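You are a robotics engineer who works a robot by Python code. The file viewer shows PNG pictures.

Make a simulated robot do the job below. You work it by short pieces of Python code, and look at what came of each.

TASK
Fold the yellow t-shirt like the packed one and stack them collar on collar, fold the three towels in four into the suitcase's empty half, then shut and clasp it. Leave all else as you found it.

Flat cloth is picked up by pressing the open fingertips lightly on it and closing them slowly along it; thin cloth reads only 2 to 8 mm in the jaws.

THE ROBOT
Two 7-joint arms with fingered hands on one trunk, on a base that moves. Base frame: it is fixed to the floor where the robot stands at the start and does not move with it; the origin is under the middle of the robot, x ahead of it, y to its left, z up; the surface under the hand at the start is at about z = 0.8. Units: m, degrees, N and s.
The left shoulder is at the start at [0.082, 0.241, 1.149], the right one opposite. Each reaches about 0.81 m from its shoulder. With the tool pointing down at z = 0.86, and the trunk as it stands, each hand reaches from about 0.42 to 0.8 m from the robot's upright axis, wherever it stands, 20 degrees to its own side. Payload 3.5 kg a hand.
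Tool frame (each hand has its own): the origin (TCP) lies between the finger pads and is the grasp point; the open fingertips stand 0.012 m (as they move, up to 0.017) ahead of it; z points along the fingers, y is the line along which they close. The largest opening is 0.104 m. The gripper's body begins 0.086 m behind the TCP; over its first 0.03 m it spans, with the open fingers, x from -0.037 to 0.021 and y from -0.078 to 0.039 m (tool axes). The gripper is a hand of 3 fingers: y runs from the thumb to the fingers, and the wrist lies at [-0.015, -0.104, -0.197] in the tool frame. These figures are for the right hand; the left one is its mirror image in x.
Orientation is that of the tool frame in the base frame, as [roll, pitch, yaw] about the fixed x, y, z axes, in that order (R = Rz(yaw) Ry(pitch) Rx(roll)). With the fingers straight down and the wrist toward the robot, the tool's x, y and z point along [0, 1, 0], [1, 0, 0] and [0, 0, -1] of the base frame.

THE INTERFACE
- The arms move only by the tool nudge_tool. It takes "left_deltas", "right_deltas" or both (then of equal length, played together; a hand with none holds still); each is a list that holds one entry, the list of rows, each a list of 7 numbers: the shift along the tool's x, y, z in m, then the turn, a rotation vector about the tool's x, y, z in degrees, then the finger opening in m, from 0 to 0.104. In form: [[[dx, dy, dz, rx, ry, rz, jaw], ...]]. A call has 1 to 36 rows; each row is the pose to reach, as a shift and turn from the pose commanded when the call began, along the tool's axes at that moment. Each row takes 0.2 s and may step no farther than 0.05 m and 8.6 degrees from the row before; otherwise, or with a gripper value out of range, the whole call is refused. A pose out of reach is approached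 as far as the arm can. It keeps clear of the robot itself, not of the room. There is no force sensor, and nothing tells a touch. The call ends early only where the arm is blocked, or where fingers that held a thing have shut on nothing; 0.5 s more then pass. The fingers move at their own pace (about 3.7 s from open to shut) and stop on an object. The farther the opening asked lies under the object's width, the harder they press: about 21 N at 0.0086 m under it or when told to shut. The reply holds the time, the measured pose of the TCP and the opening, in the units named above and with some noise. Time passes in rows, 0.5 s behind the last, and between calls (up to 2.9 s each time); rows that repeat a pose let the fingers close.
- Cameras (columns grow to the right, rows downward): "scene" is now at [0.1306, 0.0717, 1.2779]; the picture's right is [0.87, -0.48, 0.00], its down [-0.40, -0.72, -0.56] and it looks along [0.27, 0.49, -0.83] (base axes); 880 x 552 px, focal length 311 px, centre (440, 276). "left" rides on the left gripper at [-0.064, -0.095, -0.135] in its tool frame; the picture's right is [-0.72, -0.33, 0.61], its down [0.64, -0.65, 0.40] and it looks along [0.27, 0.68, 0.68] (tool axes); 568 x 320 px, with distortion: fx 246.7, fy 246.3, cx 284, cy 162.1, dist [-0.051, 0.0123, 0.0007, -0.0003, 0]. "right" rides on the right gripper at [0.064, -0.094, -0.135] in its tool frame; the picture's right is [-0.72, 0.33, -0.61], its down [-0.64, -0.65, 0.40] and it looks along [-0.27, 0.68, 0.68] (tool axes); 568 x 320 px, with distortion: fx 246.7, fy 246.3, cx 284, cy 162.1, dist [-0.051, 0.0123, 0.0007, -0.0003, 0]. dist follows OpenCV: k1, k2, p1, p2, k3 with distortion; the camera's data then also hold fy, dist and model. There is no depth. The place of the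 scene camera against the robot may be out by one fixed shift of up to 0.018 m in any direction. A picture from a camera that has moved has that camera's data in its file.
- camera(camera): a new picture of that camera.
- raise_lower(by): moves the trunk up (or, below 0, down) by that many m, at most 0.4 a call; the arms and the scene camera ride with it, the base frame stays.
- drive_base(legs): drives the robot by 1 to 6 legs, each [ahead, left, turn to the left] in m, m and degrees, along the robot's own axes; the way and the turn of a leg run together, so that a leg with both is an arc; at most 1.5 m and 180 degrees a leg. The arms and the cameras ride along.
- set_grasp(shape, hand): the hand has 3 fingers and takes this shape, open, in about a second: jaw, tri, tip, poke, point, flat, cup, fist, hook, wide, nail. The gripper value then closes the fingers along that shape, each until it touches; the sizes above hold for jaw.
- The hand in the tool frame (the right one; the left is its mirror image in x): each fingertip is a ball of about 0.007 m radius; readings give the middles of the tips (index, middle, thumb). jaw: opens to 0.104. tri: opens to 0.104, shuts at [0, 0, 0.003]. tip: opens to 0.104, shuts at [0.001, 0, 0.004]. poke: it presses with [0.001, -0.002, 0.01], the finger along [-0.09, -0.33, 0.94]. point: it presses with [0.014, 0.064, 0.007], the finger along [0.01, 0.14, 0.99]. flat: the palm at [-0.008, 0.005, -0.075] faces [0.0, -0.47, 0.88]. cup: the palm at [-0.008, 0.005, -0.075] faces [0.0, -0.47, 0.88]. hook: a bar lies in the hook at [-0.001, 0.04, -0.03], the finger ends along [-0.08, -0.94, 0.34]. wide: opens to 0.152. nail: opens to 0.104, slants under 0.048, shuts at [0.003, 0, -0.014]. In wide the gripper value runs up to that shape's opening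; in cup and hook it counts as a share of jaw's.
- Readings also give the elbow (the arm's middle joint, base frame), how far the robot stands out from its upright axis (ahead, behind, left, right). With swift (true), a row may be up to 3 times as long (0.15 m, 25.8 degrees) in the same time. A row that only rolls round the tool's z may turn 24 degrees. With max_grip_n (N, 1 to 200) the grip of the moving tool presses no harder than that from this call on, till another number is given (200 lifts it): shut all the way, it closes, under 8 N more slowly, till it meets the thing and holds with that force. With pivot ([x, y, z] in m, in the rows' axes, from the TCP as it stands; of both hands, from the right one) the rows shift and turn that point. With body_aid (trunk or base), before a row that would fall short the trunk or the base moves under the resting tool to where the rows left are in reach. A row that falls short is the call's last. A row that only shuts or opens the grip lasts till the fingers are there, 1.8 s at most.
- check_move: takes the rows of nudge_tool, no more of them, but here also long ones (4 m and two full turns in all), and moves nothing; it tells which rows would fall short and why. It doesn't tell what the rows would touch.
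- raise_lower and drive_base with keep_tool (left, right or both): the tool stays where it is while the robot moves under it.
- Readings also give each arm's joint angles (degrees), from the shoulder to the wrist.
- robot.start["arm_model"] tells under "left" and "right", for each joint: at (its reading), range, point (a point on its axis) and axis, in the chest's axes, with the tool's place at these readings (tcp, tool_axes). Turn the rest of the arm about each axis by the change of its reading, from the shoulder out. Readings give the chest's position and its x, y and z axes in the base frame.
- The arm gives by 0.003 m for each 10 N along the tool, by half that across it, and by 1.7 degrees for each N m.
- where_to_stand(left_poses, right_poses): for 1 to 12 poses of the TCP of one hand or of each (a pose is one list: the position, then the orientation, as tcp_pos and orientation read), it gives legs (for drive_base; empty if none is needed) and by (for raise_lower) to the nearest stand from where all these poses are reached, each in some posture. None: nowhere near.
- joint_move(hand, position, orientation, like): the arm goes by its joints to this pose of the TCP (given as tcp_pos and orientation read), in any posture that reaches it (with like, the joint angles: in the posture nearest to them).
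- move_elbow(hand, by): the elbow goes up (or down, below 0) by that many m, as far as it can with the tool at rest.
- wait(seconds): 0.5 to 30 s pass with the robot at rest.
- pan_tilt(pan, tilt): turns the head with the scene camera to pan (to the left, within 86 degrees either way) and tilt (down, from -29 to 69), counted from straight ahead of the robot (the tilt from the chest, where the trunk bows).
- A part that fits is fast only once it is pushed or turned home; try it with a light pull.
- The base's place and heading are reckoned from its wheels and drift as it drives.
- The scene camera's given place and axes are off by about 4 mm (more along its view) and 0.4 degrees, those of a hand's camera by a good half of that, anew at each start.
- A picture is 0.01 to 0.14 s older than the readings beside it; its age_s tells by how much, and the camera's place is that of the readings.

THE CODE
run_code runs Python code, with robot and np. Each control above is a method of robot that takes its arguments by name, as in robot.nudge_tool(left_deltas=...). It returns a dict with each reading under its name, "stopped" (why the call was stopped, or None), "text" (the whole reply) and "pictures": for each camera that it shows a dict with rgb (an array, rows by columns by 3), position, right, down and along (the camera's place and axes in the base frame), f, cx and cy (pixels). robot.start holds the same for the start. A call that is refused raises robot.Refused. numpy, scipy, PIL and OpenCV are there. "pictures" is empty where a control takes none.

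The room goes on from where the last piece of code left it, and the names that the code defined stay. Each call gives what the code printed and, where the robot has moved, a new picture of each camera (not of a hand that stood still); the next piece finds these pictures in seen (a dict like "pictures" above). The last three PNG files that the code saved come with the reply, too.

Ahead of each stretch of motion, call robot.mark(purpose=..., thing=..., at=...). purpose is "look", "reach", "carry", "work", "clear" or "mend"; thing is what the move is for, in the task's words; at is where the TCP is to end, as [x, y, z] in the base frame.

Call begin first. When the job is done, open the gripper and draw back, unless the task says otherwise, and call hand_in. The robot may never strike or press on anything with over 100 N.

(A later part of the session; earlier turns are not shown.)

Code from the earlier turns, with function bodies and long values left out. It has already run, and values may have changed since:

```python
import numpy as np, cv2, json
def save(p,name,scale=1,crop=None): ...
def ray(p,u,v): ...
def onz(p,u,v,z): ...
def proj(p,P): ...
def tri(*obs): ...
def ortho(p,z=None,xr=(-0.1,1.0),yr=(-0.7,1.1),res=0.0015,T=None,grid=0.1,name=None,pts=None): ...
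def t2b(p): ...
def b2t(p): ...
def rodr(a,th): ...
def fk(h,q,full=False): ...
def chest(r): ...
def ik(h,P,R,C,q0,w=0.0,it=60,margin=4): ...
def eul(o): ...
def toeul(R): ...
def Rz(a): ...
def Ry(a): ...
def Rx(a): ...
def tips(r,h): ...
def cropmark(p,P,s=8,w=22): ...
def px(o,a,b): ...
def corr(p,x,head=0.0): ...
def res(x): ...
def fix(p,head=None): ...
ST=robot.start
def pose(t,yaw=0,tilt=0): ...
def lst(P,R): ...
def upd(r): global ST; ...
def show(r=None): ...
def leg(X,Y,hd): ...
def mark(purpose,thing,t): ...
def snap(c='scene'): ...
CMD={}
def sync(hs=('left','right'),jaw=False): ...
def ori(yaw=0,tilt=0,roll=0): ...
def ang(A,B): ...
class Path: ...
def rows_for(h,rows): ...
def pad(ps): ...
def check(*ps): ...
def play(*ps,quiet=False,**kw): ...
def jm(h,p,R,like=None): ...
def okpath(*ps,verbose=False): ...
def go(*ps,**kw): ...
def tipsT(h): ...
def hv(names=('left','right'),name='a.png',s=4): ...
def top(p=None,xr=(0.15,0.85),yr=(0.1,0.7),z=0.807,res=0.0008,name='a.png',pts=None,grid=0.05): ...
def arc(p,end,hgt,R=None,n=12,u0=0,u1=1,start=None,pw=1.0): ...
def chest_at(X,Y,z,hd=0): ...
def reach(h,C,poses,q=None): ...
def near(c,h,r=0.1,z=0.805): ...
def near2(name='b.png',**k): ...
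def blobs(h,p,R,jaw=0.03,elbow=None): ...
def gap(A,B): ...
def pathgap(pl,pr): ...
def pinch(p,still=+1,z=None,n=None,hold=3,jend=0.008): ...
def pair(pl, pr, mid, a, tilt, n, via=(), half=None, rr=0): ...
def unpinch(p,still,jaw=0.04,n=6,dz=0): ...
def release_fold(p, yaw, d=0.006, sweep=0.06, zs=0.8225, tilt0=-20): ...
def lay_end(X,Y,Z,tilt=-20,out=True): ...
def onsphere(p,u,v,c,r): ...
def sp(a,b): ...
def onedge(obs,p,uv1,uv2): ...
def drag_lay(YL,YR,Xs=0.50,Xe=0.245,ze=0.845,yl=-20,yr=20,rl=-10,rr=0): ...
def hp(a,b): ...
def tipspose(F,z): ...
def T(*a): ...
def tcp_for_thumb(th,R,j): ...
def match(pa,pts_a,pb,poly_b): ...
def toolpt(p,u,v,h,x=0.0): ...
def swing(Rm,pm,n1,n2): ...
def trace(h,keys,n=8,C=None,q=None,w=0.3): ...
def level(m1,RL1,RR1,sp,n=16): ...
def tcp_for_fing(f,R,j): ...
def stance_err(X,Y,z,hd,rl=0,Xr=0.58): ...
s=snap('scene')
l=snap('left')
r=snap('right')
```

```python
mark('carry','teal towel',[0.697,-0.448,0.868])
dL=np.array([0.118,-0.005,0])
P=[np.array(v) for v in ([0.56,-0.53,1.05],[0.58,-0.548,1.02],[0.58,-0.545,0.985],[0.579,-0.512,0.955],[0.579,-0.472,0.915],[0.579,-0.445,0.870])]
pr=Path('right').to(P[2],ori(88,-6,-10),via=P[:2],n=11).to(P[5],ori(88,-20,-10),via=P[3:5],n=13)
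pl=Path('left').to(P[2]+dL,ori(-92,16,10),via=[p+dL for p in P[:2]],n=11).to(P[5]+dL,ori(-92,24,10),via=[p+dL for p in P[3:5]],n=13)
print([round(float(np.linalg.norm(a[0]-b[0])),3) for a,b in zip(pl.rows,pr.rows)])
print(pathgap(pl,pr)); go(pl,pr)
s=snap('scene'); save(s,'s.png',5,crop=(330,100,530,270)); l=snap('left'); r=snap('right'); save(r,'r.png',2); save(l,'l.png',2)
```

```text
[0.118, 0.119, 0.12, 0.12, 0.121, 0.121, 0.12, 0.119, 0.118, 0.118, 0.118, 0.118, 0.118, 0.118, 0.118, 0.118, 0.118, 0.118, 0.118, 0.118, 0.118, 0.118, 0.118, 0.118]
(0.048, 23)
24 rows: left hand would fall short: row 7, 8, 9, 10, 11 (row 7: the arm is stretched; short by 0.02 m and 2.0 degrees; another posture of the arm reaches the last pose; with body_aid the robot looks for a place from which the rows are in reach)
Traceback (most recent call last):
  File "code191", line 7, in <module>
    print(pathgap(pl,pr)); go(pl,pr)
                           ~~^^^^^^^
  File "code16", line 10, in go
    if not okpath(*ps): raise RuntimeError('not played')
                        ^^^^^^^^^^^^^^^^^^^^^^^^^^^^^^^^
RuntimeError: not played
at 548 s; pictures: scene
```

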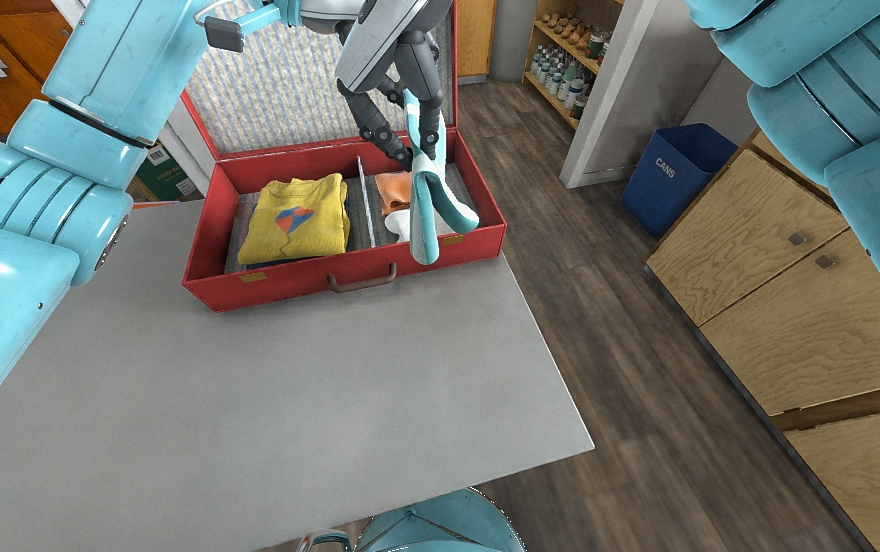

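```python
import inspect
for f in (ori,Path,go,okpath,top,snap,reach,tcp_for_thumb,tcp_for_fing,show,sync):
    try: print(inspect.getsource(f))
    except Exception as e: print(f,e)
show()
ps=snap('scene'); save(ps,'s.png',1.5)
```

```text
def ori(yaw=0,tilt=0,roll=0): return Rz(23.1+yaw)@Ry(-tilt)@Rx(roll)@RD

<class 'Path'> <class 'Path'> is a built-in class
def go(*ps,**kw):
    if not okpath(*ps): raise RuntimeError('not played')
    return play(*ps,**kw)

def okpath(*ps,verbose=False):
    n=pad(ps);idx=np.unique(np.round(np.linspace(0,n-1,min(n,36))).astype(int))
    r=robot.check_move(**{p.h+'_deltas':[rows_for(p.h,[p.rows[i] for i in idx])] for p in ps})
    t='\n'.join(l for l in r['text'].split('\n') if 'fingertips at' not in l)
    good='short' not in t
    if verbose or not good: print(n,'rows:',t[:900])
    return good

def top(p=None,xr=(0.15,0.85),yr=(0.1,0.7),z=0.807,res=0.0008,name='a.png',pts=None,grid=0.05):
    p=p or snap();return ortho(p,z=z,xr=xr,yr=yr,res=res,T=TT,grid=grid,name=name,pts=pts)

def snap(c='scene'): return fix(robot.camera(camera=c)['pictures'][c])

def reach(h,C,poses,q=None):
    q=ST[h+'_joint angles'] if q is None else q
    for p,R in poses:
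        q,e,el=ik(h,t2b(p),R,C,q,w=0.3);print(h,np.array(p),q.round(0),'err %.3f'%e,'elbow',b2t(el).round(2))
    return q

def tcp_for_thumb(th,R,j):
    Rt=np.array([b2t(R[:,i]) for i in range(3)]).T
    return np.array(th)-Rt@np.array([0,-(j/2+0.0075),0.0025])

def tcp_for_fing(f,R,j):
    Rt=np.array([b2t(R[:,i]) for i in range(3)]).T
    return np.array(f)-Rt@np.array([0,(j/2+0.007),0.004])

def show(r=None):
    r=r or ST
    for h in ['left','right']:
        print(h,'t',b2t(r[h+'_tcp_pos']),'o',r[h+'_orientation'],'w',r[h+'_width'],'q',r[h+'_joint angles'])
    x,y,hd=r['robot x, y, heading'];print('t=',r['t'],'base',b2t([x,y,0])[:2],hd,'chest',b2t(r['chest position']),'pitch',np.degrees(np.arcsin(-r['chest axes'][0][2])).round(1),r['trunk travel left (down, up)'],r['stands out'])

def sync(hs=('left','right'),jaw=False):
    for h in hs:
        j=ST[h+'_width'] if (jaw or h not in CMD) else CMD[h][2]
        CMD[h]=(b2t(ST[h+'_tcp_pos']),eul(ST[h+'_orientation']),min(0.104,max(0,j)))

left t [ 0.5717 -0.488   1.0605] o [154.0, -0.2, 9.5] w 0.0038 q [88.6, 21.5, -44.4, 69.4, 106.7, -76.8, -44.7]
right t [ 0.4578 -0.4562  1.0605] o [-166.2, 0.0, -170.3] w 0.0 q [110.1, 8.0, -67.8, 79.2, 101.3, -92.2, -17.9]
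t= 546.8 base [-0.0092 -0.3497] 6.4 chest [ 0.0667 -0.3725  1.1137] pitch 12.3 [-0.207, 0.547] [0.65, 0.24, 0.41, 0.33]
at 548 s; pictures: s.png
```

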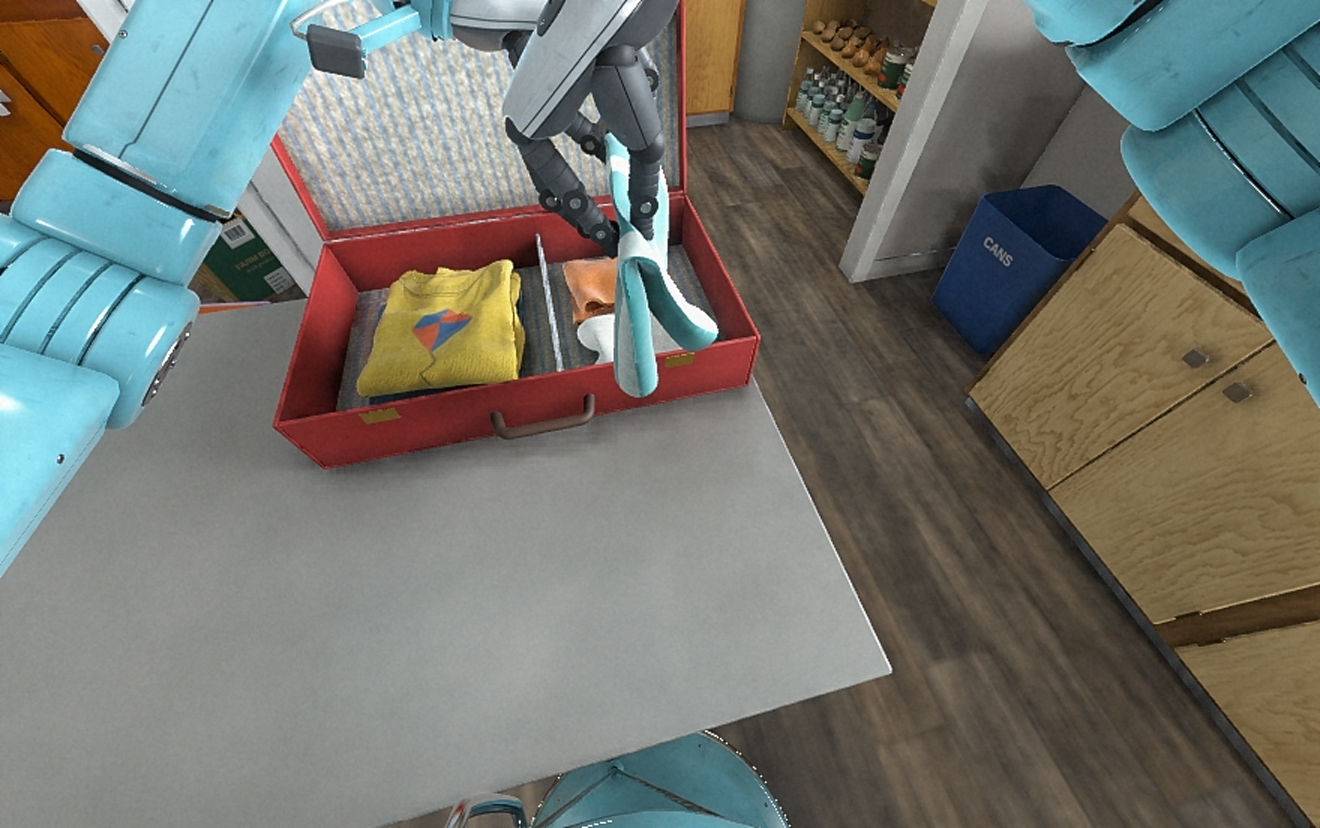

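```python
print(CMD)
save(snap('left'),'l.png',2);save(snap('right'),'r.png',2)
```

```text
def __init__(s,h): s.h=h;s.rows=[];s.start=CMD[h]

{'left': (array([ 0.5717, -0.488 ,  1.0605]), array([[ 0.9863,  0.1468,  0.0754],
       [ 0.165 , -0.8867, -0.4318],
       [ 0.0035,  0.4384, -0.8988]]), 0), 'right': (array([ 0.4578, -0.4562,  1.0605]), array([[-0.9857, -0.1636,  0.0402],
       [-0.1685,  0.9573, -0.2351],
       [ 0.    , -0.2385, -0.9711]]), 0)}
at 548 s; pictures: l.png, r.png
```

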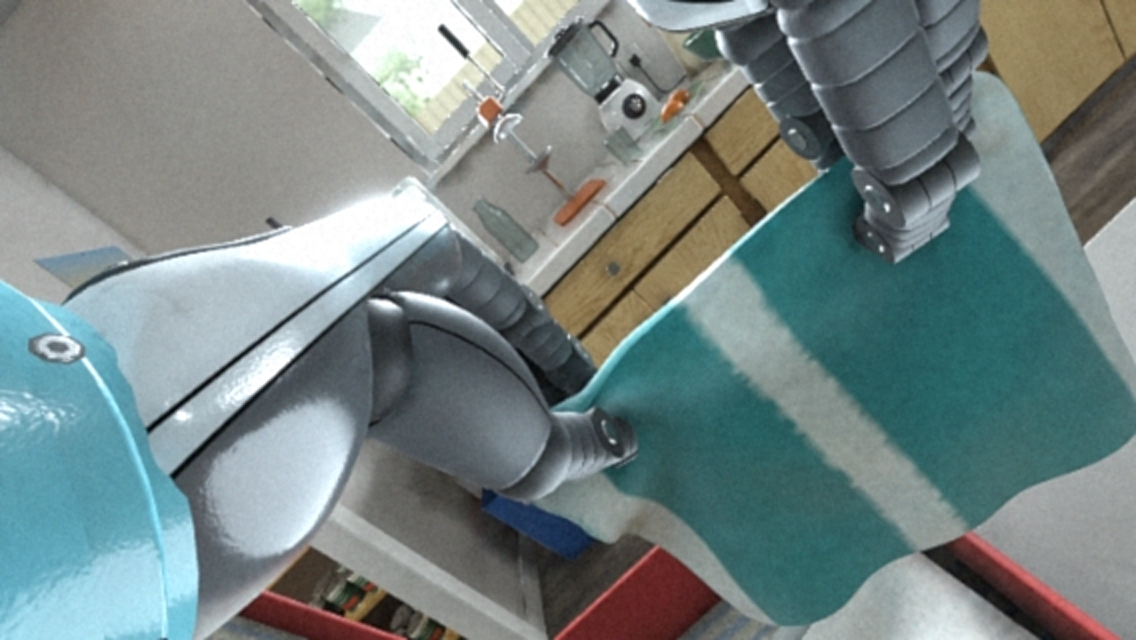

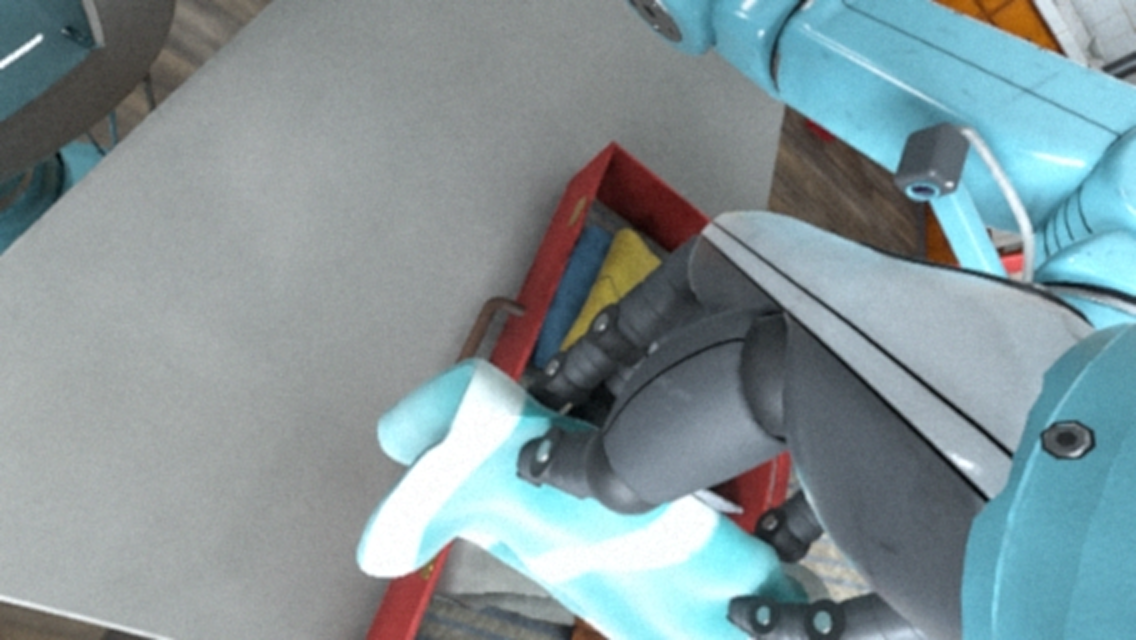

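```python
keys=[((0.576,-0.562,1.02),0),((0.576,-0.562,0.985),0.1),((0.576,-0.505,0.958),0.4),((0.576,-0.452,0.91),0.7),((0.576,-0.436,0.870),1)]
def test(C,lr=12,lt=(20,24),rr=-10,rt=(-6,-20)):
    out=[]
    for h in('left','right'):
        q=ST[h+'_joint angles'];es=[];q4=[];q6=[]
        for p,u in keys:
            p=np.array(p)+(np.array([0.118,-0.005,0]) if h=='left' else 0)
            R=ori(-92,lt[0]+(lt[1]-lt[0])*u,lr) if h=='left' else ori(88,rt[0]+(rt[1]-rt[0])*u,rr)
            q,e,el=ik(h,t2b(p),R,C,q,w=0.0,it=40);es.append(e);q4.append(q[3]);q6.append(abs(q[5]))
        out.append((round(max(es),3),round(min(q4)),round(max(q6))))
    return out
print('now',test(chest(ST)),test(chest(ST),lr=20,lt=(28,28)))
for (X,Y,hd) in [(-0.009,-0.35,-16.7),(-0.005,-0.39,-16.7),(-0.005,-0.35,-25),(-0.005,-0.39,-22),(-0.005,-0.42,-20),(-0.005,-0.39,-28)]:
    for z in (1.114,1.07):
        print(X,Y,hd,z,test(chest_at(X,Y,z,hd)),test(chest_at(X,Y,z,hd),lr=16,lt=(24,24)))
print(b2t(chest_at(-0.009,-0.35,1.114,-16.7)[0]),b2t(chest(ST)[0]))
```

```text
now [(np.float64(0.0), 21, 63), (np.float64(0.0), 45, 89)] [(np.float64(0.0), 52, 50), (np.float64(0.0), 45, 89)]
-0.009 -0.35 -16.7 1.114 [(np.float64(0.001), 11, 63), (np.float64(0.0), 43, 89)] [(np.float64(0.0), 39, 57), (np.float64(0.0), 43, 89)]
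-0.009 -0.35 -16.7 1.07 [(np.float64(0.0), 26, 66), (np.float64(0.0), 48, 93)] [(np.float64(0.0), 44, 59), (np.float64(0.0), 48, 93)]
-0.005 -0.39 -16.7 1.114 [(np.float64(0.0), 41, 64), (np.float64(0.0), 37, 87)] [(np.float64(0.0), 52, 58), (np.float64(0.0), 37, 87)]
-0.005 -0.39 -16.7 1.07 [(np.float64(0.0), 45, 67), (np.float64(0.0), 44, 91)] [(np.float64(0.0), 56, 61), (np.float64(0.0), 44, 91)]
-0.005 -0.35 -25 1.114 [(np.float64(0.0), 53, 62), (np.float64(0.142), 6, 92)] [(np.float64(0.0), 62, 56), (np.float64(0.142), 6, 92)]
-0.005 -0.35 -25 1.07 [(np.float64(0.0), 56, 66), (np.float64(0.147), 6, 95)] [(np.float64(0.0), 65, 60), (np.float64(0.147), 6, 95)]
-0.005 -0.39 -22 1.114 [(np.float64(0.0), 55, 64), (np.float64(0.03), 33, 88)] [(np.float64(0.0), 63, 58), (np.float64(0.03), 33, 88)]
-0.005 -0.39 -22 1.07 [(np.float64(0.0), 58, 67), (np.float64(0.024), 33, 92)] [(np.float64(0.0), 66, 61), (np.float64(0.024), 33, 92)]
-0.005 -0.42 -20 1.114 [(np.float64(0.0), 56, 66), (np.float64(0.037), 38, 86)] [(np.float64(0.0), 64, 60), (np.float64(0.037), 38, 86)]
-0.005 -0.42 -20 1.07 [(np.float64(0.0), 59, 69), (np.float64(0.03), 40, 90)] [(np.float64(0.0), 67, 63), (np.float64(0.03), 40, 90)]
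-0.005 -0.39 -28 1.114 [(np.float64(0.0), 66, 64), (np.float64(0.079), 19, 87)] [(np.float64(0.0), 73, 58), (np.float64(0.079), 19, 87)]
-0.005 -0.39 -28 1.07 [(np.float64(0.0), 68, 68), (np.float64(0.06), 20, 91)] [(np.float64(0.0), 76, 62), (np.float64(0.06), 20, 91)]
[ 0.0636 -0.3718  1.114 ] [ 0.0667 -0.3725  1.1137]
at 548 s; pictures: none, as the robot has not moved
```

```python
d=np.array([0.118,-0.005,0])
def mk():
    pl=Path('left');pr=Path('right')
    for p,dd,R1,R2 in((pr,0*d,ori(88,-4,-13),ori(88,-6,-13)),(pl,d,ori(-92,25,16),ori(-92,25,16))):
        p.to(np.array([0.574,-0.560,1.015])+dd,R1,0,n=9,via=[np.array([0.54,-0.525,1.056])+dd*[1,1,1]+([0,-0.012,0] if dd[0] else 0)])
        p.to(np.array([0.574,-0.560,0.99])+dd,R2,0,n=2)
    return pl,pr
pl,pr=mk()
print(pathgap(pl,pr),[round(np.linalg.norm(a[0]-b[0]),3) for a,b in zip(pl.rows,pr.rows)])
print(okpath(pl,pr,verbose=True))
```

```text
(0.055, 10) [np.float64(0.118), np.float64(0.118), np.float64(0.118), np.float64(0.118), np.float64(0.118), np.float64(0.118), np.float64(0.118), np.float64(0.118), np.float64(0.118), np.float64(0.118), np.float64(0.118)]
11 rows: every row is in reach
True
at 548 s; pictures: scene
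```

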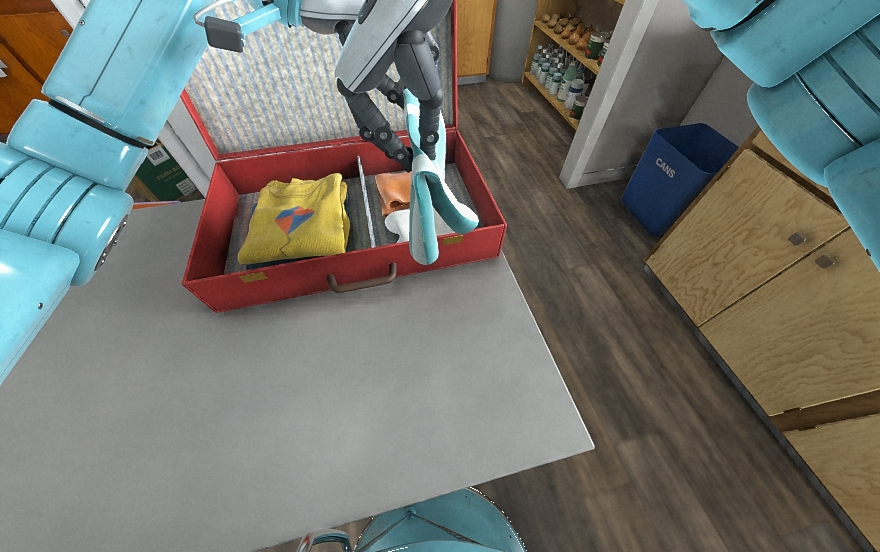

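```python
mark('carry','teal towel',[0.574,-0.436,0.87])
r=go(pl,pr)
ps=snap('scene'); save(ps,'s.png',3,crop=(300,40,600,300))
```

```text
["left joints allow a turn about the tool's z of: [10.0, -100.0]", "right joints allow a turn about the tool's z of: [200.0, -30.0]"]
left at [ 0.6918 -0.5649  0.9894] lag [-0.1712  0.0751 -0.6   ] rot 0.3 w 0.0035 q [88.9, 7.5, -48.1, 45.4, 89.4, -54.1, -58.0] 
   tips [[0.6892, -0.5741, 0.9883], [0.7029, -0.5735, 0.993], [0.6912, -0.5557, 0.9811]]
right at [ 0.5736 -0.5604  0.9889] lag [-0.3681 -0.3882 -1.1   ] rot 0.1 w 0.0 q [99.9, 13.3, -65.3, 59.7, 96.8, -83.8, -63.7] 
   tips [[0.5683, -0.5558, 0.9823], [0.5859, -0.554, 0.985], [0.5744, -0.5748, 0.9884]]
at 551 s; pictures: scene, right, left, s.png
```

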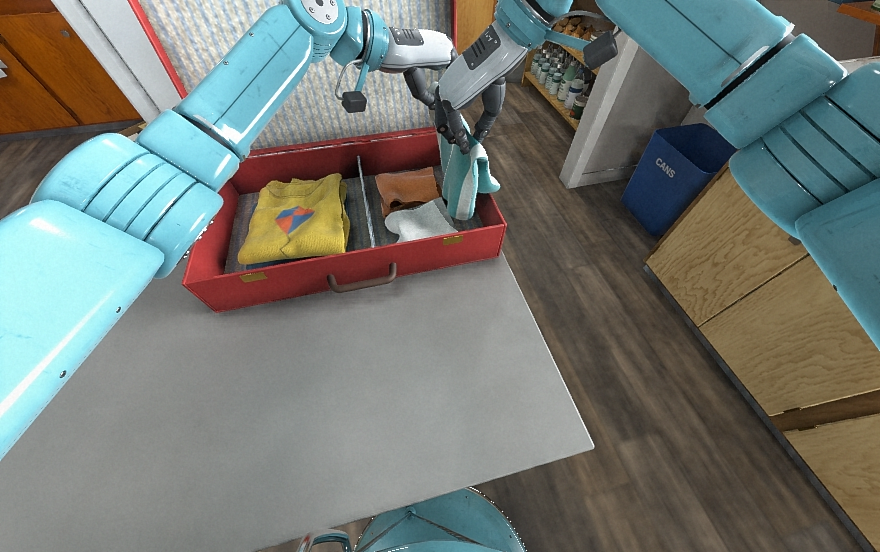

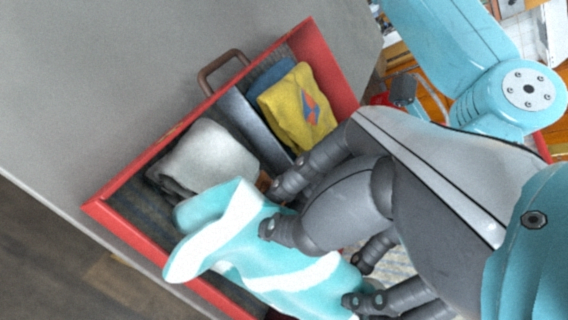

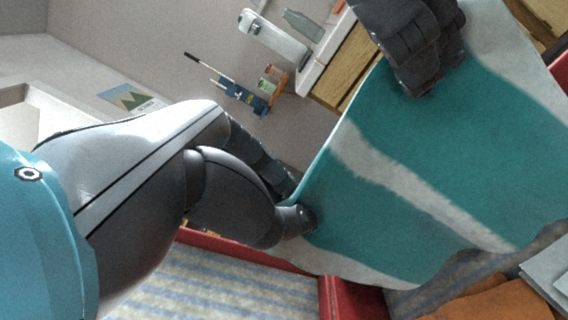

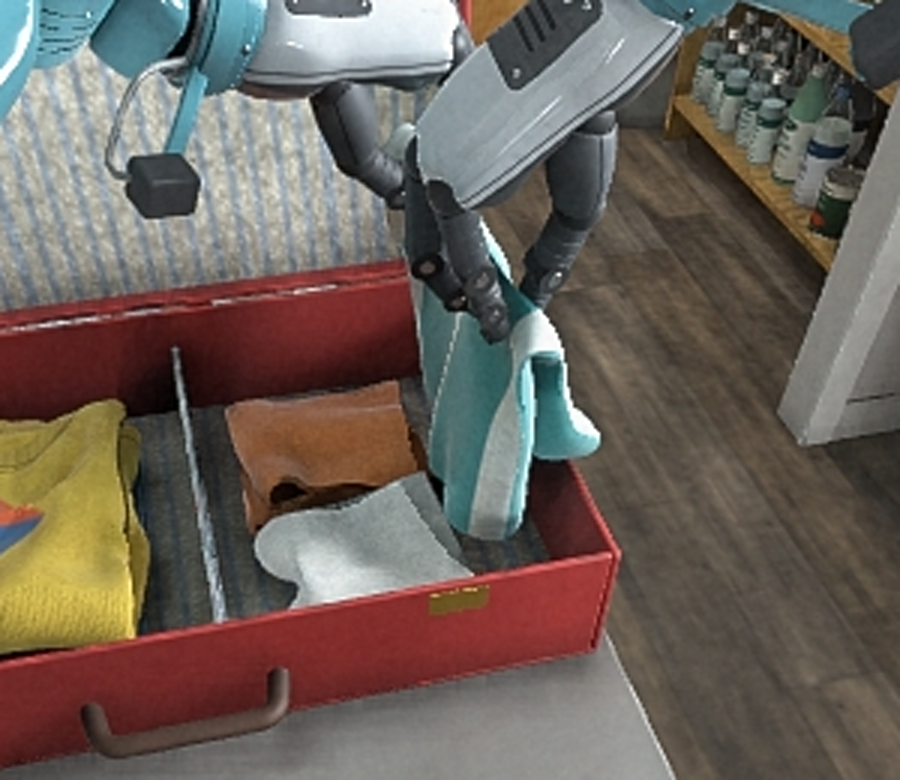

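```python
pr_=snap('right');pl_=snap('left')
save(pr_,'r.png',3,crop=(60,80,400,320))
print(T((ps,464,218),(pr_,180,218)))
print(T((ps,499,186),(pr_,168,278)))
for z in (0.83,0.84,0.85,0.86): print(z,b2t(onz(ps,464,219,z)),b2t(onz(ps,445,200,z)))
print('rim',b2t(onz(ps,506,224,0.884)),b2t(onz(ps,491,194,0.884)))
print('grey',b2t(onz(ps,441,198,0.835)),b2t(onz(ps,457,232,0.835)),'orange',b2t(onz(ps,432,167,0.84)),b2t(onz(ps,375,175,0.84)))
```

```text
(array([ 0.5716, -0.565 ,  0.8378]), ([0.0014782426034002684, 0.0014782426034002506],))
(array([ 0.5732, -0.6248,  0.8964]), ([0.0022374415833826336, 0.002237441583382671],))
0.83 [ 0.5751 -0.5679  0.83  ] [ 0.6357 -0.549   0.83  ]
0.84 [ 0.5656 -0.564   0.84  ] [ 0.6247 -0.5456  0.84  ]
0.85 [ 0.556 -0.56   0.85 ] [ 0.6137 -0.5421  0.85  ]
0.86 [ 0.5465 -0.5561  0.86  ] [ 0.6027 -0.5386  0.86  ]
rim [ 0.4939 -0.6079  0.884 ] [ 0.5687 -0.6119  0.884 ]
grey [ 0.6379 -0.5415  0.835 ] [ 0.5428 -0.5432  0.835 ] orange [ 0.7316 -0.5493  0.84  ] [ 0.7388 -0.4288  0.84  ]
at 551 s; pictures: r.png
```

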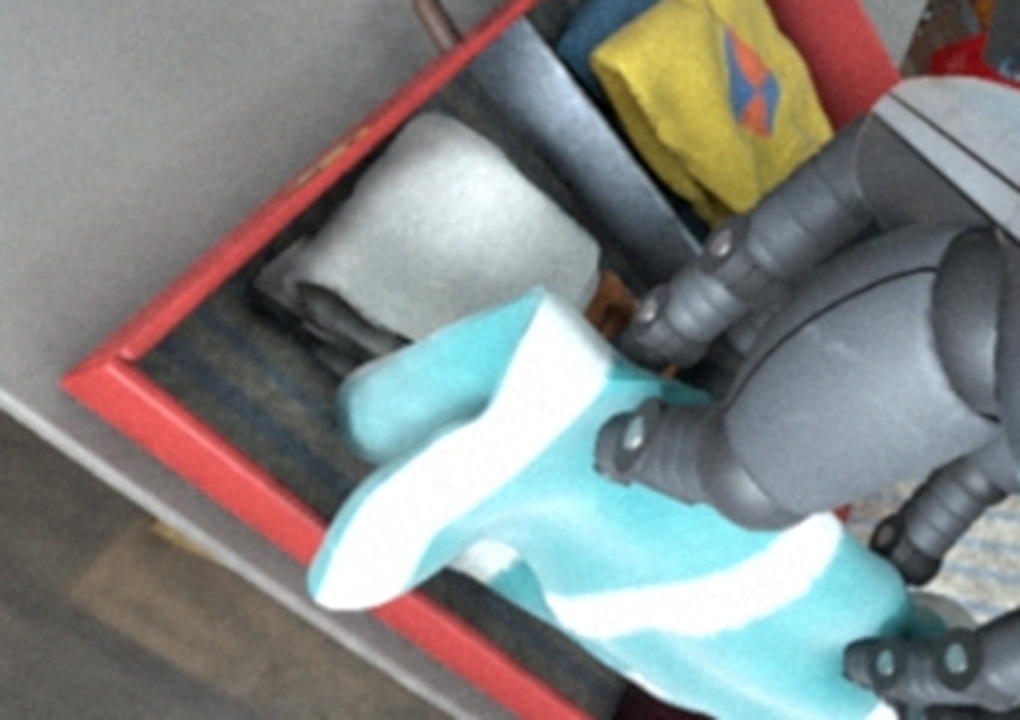

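```python
save(pl_,'l.png',2.5)
P0=np.array(ST['left_tcp_pos'])
def onY(p,u,v,Y):
    o,dv=ray(p,u,v);o=b2t(o);dv=b2t(dv);return (o+dv*(Y-o[1])/dv[1]).round(4)
def onX(p,u,v,X):
    o,dv=ray(p,u,v);o=b2t(o);dv=b2t(dv);return (o+dv*(X-o[0])/dv[0]).round(4)
for uv in [(390,290),(435,282),(480,250),(540,235),(266,245),(568,190)]: print(uv,onY(pl_,*uv,-0.563))
def mk(l0=9,r0=-5,X0=0.558):
    pl=Path('left');pr=Path('right')
    for p,dd,R1,R2 in((pr,0*d,ori(88,-6,r0),ori(88,-20,-3)),(pl,d,ori(-92,26,l0),ori(-92,25,5))):
        p.to(np.array([X0,-0.558,0.985])+dd,R1,0,n=3)
        p.to(np.array([0.580,-0.438,0.872])+dd,R2,0,n=10,via=[np.array(v)+dd for v in([X0+0.006,-0.507,0.962],[X0+0.016,-0.457,0.915])])
    return pl,pr
pl,pr=mk();print(pathgap(pl,pr));print(okpath(pl,pr,verbose=True))
```

```text
(390, 290) [ 0.7213 -0.563   0.8672]
(435, 282) [ 0.6927 -0.563   0.8413]
(480, 250) [ 0.6465 -0.563   0.8411]
(540, 235) [ 0.6114 -0.563   0.8146]
(266, 245) [ 0.7306 -0.563   0.9876]
(568, 190) [ 0.5767 -0.563   0.8378]
(0.053, 12)
13 rows: every row is in reach
True
at 551 s; pictures: scene, l.png
```

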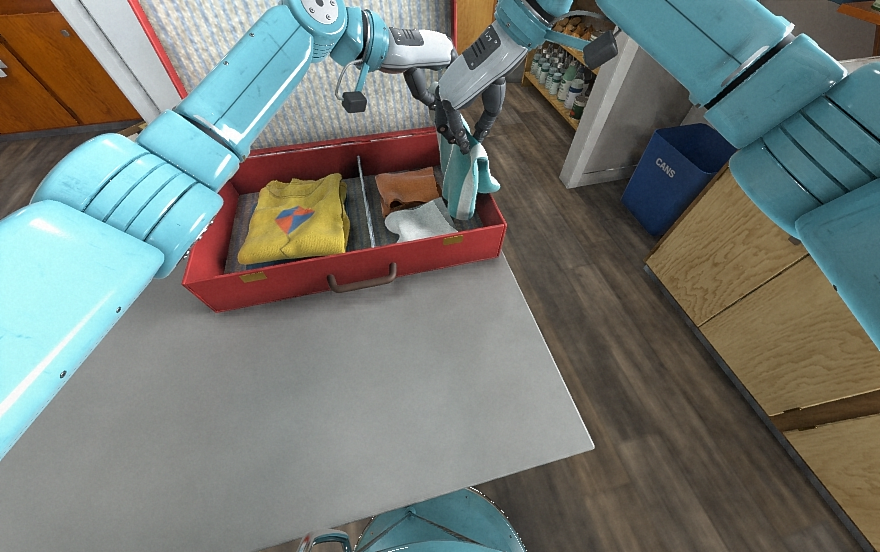

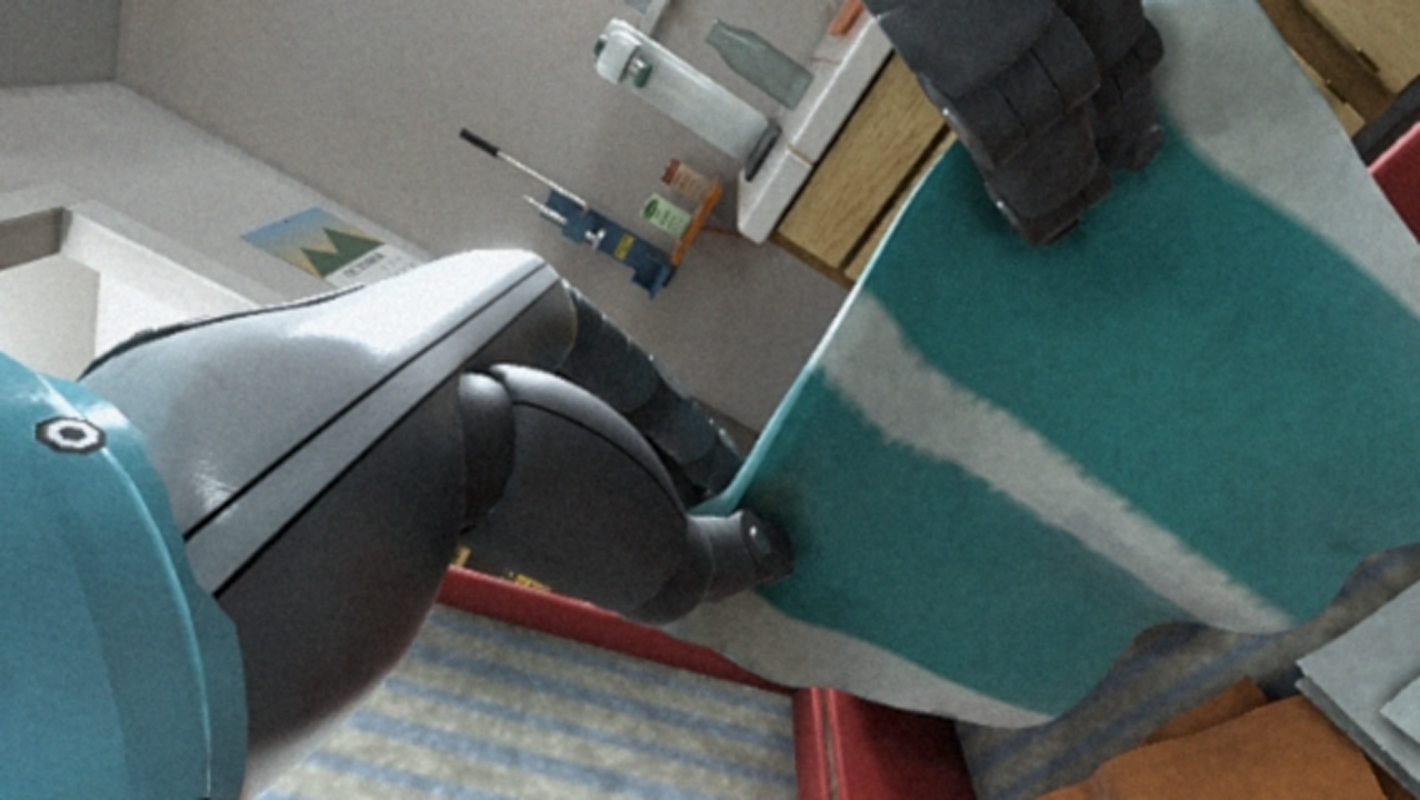

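```python
def mk():
    pl=Path('left');pr=Path('right')
    for p,dd,R2 in((pr,0*d,ori(88,-20,-4)),(pl,d,ori(-92,25,6))):
        p.to(np.array([0.580,-0.438,0.872])+dd,R2,0,n=13,via=[np.array(v)+dd for v in([0.572,-0.548,0.977],[0.573,-0.505,0.953],[0.577,-0.458,0.912])])
    return pl,pr
pl,pr=mk();print(pathgap(pl,pr))
r=go(pl,pr)
ps=snap('scene'); save(ps,'s.png',3,crop=(300,40,600,300))
```

```text
(0.052, 12)
["left joints allow a turn about the tool's z of: [0.0, -80.0]", "right joints allow a turn about the tool's z of: [120.0, 0.0]"]
left at [ 0.6974 -0.4428  0.8703] lag [-0.617   0.1866 -1.7   ] rot 0.4 w 0.0035 q [77.7, 17.8, -42.6, 40.1, 102.2, -65.4, -77.3] 
   tips [[0.6939, -0.4517, 0.8696], [0.7086, -0.452, 0.8717], [0.6962, -0.4335, 0.8622]]
right at [ 0.5793 -0.4377  0.8711] lag [-0.6705  0.3146 -0.9   ] rot 0.3 w 0.0 q [99.4, -20.8, -84.0, 20.5, 96.6, -79.6, -66.7] 
   tips [[0.5731, -0.4344, 0.8645], [0.5908, -0.4332, 0.865], [0.5799, -0.453, 0.8727]]
at 554 s; pictures: scene, right, left, s.png
```

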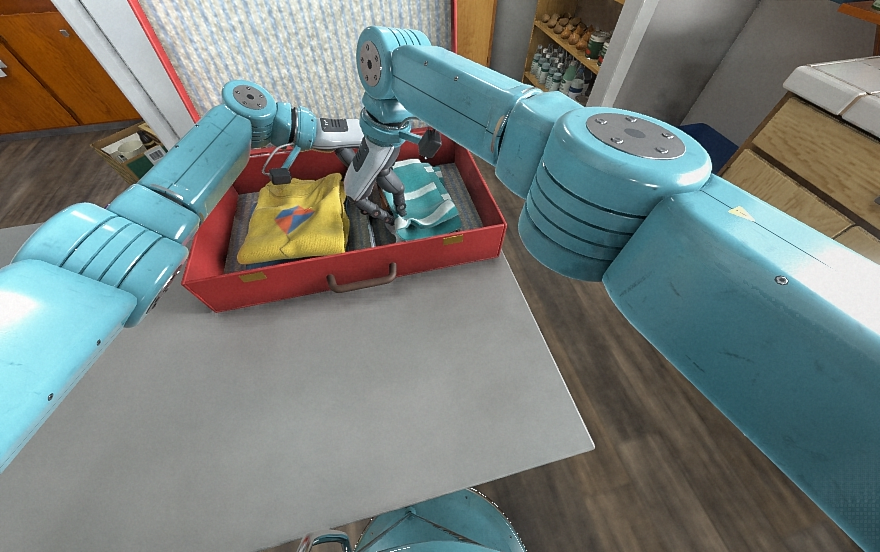

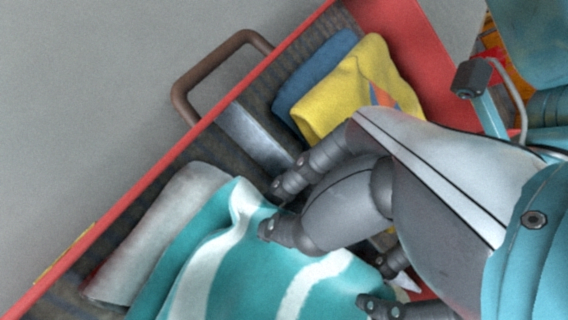

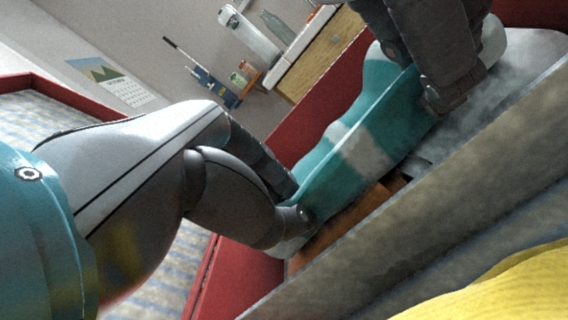

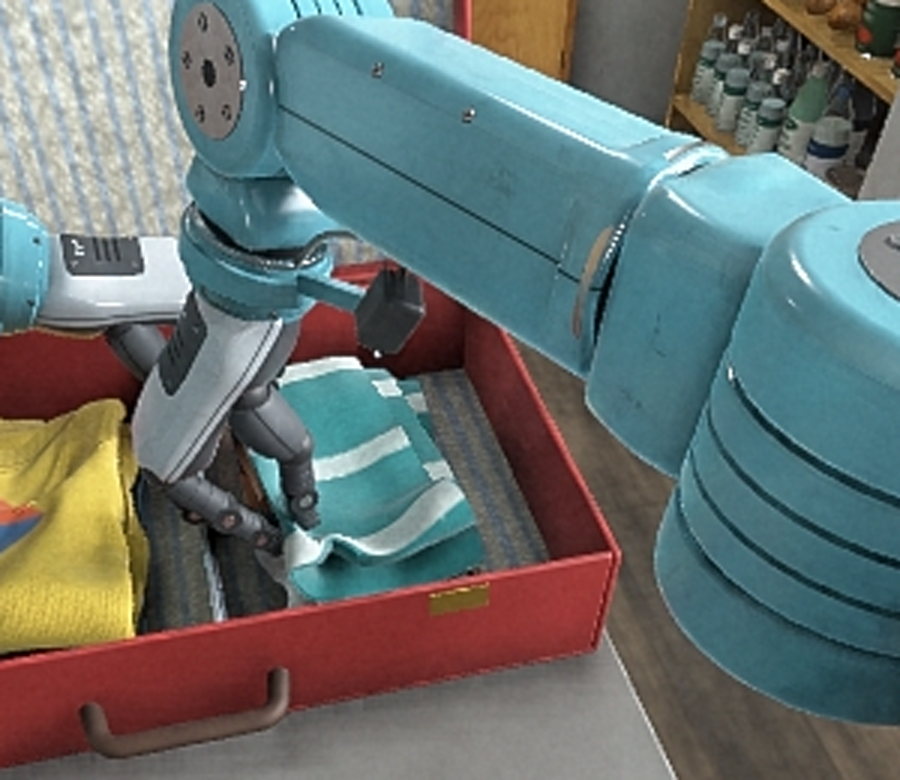

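```python
mark('clear','teal towel',[0.50,-0.53,1.02])
pl=Path('left');pr=Path('right')
unpinch(pl,-1,0.034,5,dz=0.006);unpinch(pr,1,0.034,5,dz=0.006)
pl.by([0,0.004,0.035],n=3);pr.by([0,0.003,0.035],n=3)
pl.to([0.66,-0.33,1.02],ori(-70,40,6),0.05,n=9,via=[[0.69,-0.42,0.965]])
pr.to([0.46,-0.57,1.02],ori(65,-5,-10),0.05,n=9,via=[[0.555,-0.47,0.965]])
print(pathgap(pl,pr))
r=go(pl,pr)
ps=snap('scene'); save(ps,'s.png',3,crop=(300,40,600,300))
```

```text
(0.052, 1)
["left joints allow a turn about the tool's z of: [150.0, -10.0]", "right joints allow a turn about the tool's z of: [210.0, -140.0]"]
left at [ 0.6601 -0.3296  1.0189] lag [ 0.1072  0.3876 -1.1   ] rot 0.2 w 0.0478 q [62.2, 52.0, -32.5, 96.4, 98.4, -42.7, -33.7] 
   tips [[0.6647, -0.3568, 1.0352], [0.6797, -0.3502, 1.0371], [0.6524, -0.3074, 0.9955]]
right at [ 0.4601 -0.5693  1.0195] lag [ 0.1457  0.7241 -0.5   ] rot 0.4 w 0.049 q [109.5, 36.2, -77.1, 102.6, 98.8, -72.3, -16.9] 
   tips [[0.4684, -0.5396, 1.0118], [0.4844, -0.5454, 1.0144], [0.4459, -0.599, 1.019]]
at 559 s; pictures: scene, right, left, s.png
```

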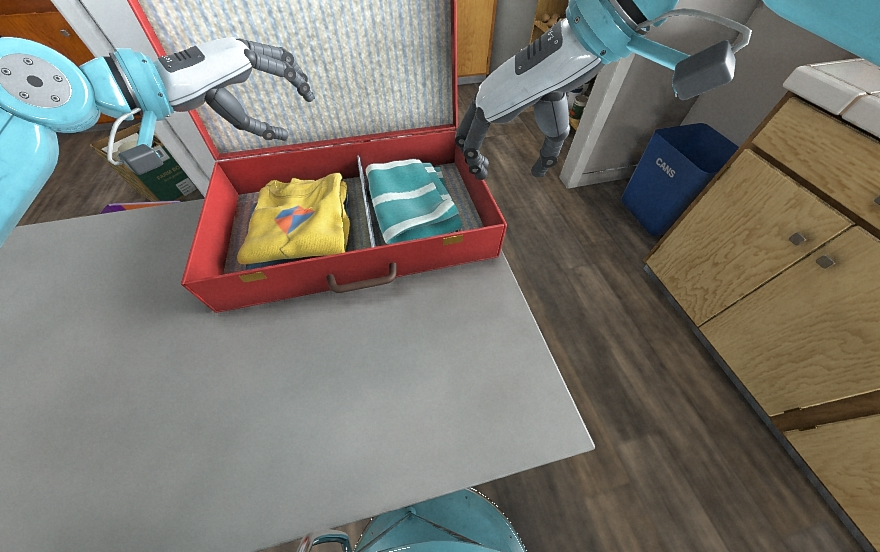

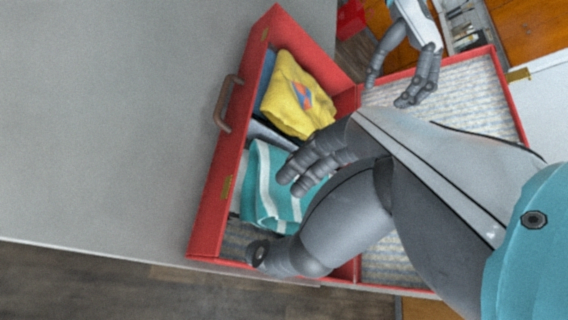

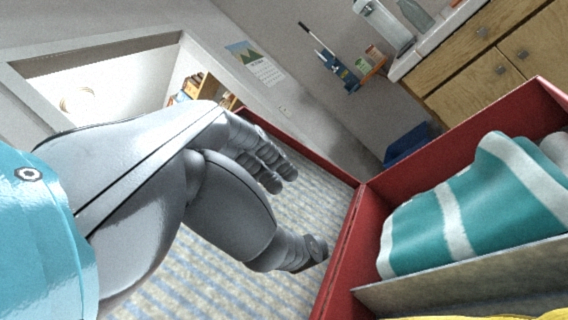

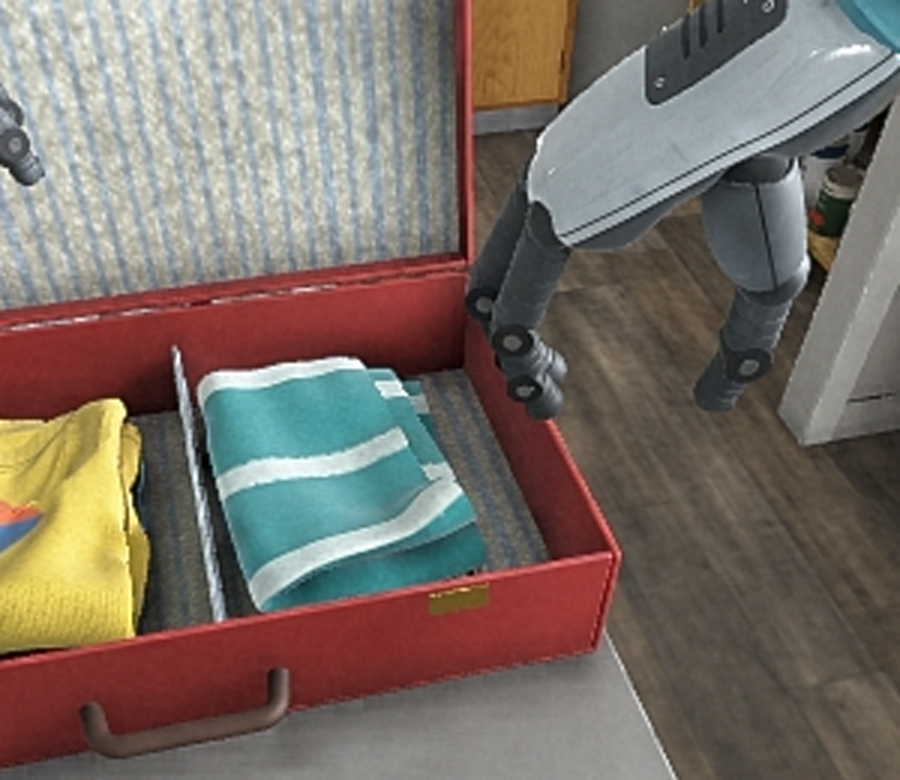

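```python
ps0=ps;pr_=snap('right');pl_=snap('left')
top(ps0,xr=(0.45,0.85),yr=(-0.66,-0.08),z=0.865,res=0.0006,name='a.png')
mark('look','suitcase lid and clasps',CMD['left'][0])
r=upd(robot.pan_tilt(pan=8,tilt=18))
ps=snap('scene');save(ps,'s.png',1.6)
save(pr_,'r.png',6,crop=(460,30,568,130))
```

```text
at 560 s; pictures: scene, a.png, s.png, r.png
```

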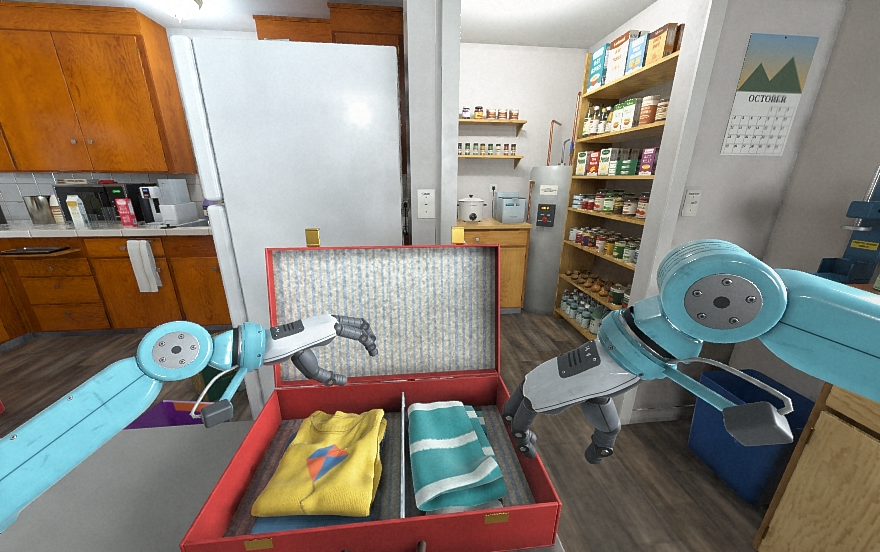

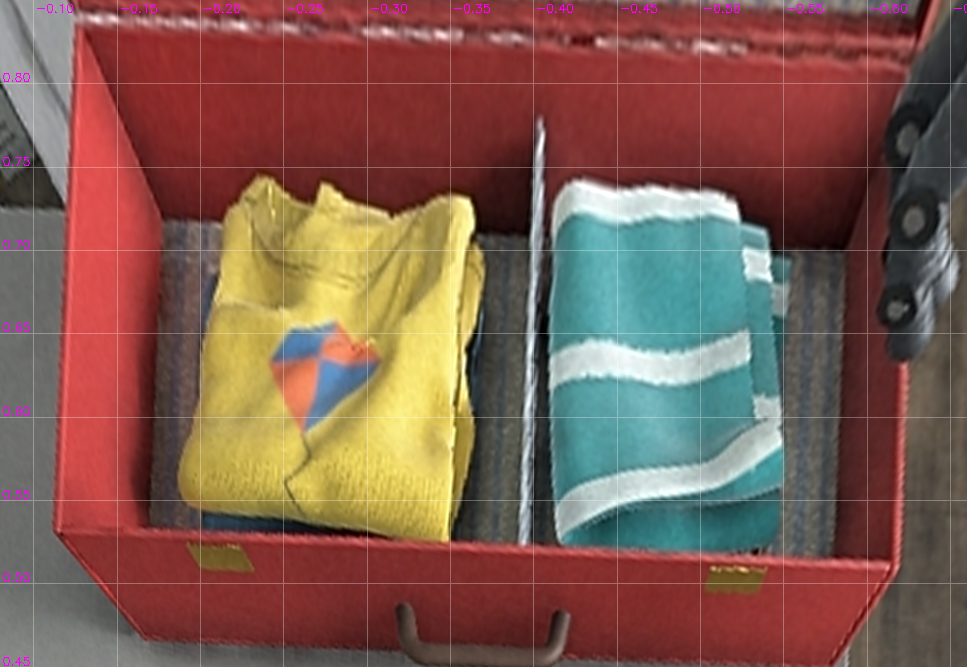

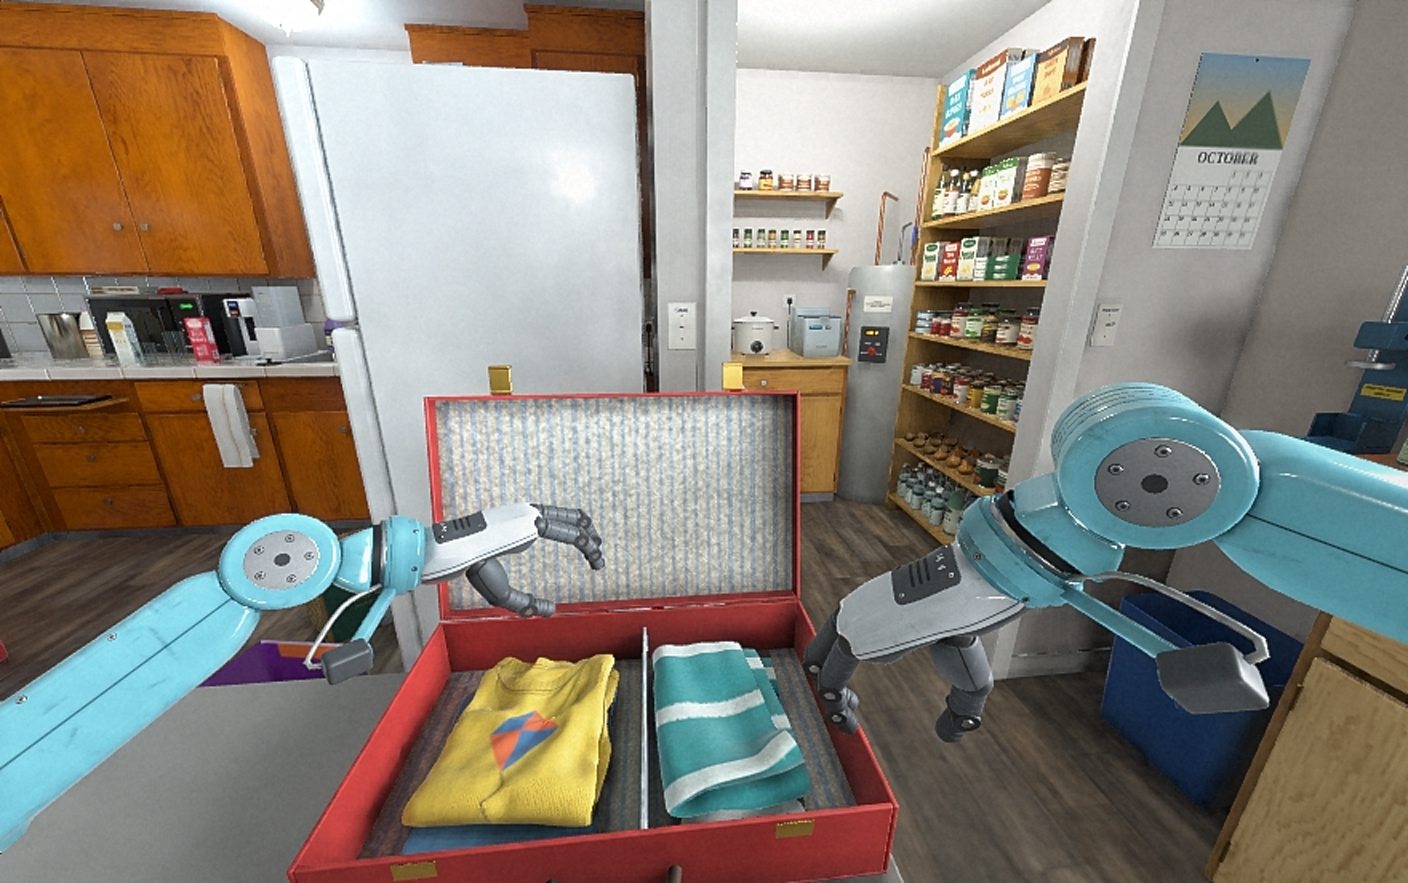

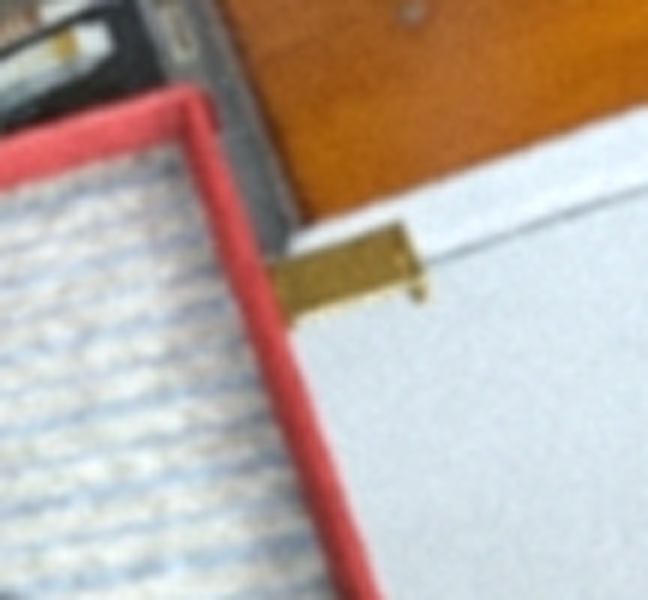

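```python
save(ps,'s.png',5,crop=(255,215,515,275))
save(ps,'s2.png',4,crop=(255,360,515,410))
print('TL',T((ps,265.5,248),(pr_,492.5,44.5)))
print('hasp L tip left',T((ps,305,229),(pr_,526.5,67.5)),'right',T((ps,318.5,228.5),(pr_,529.5,77)))
print('hasp L root',T((ps,307,246),(pr_,506,74)))
print('hinge L',T((ps,275,388),(pr_,362,84)), 'hinge R',T((ps,499,371),(pr_,360,287)),T((ps,499,371),(pl_,364,184)))
print(b2t(ps['position']))
save(pl_,'l.png',2.5)
```

```text
TL (array([ 0.8717, -0.1422,  1.1695]), ([0.0012754758739883625, 0.0012754758739887246],))
hasp L tip left (array([ 0.8832, -0.2193,  1.2041]), ([0.0009746266791643683, 0.0009746266791642127],)) right (array([ 0.8793, -0.2459,  1.2038]), ([0.0006431866424649761, 0.0006431866424655129],))
hasp L root (array([ 0.8753, -0.222 ,  1.1719]), ([0.0028117741989162016, 0.002811774198916414],))
hinge L (array([ 0.8027, -0.1448,  0.8965]), ([0.008896594958074431, 0.008896594958074478],)) hinge R (array([ 0.7932, -0.6228,  0.8894]), ([0.003053215388437801, 0.0030532153884379946],)) (array([ 0.7806, -0.6187,  0.8883]), ([0.005490209855747906, 0.005490209855748187],))
[ 0.2125 -0.3982  1.3076]
at 560 s; pictures: s.png, s2.png, l.png
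```

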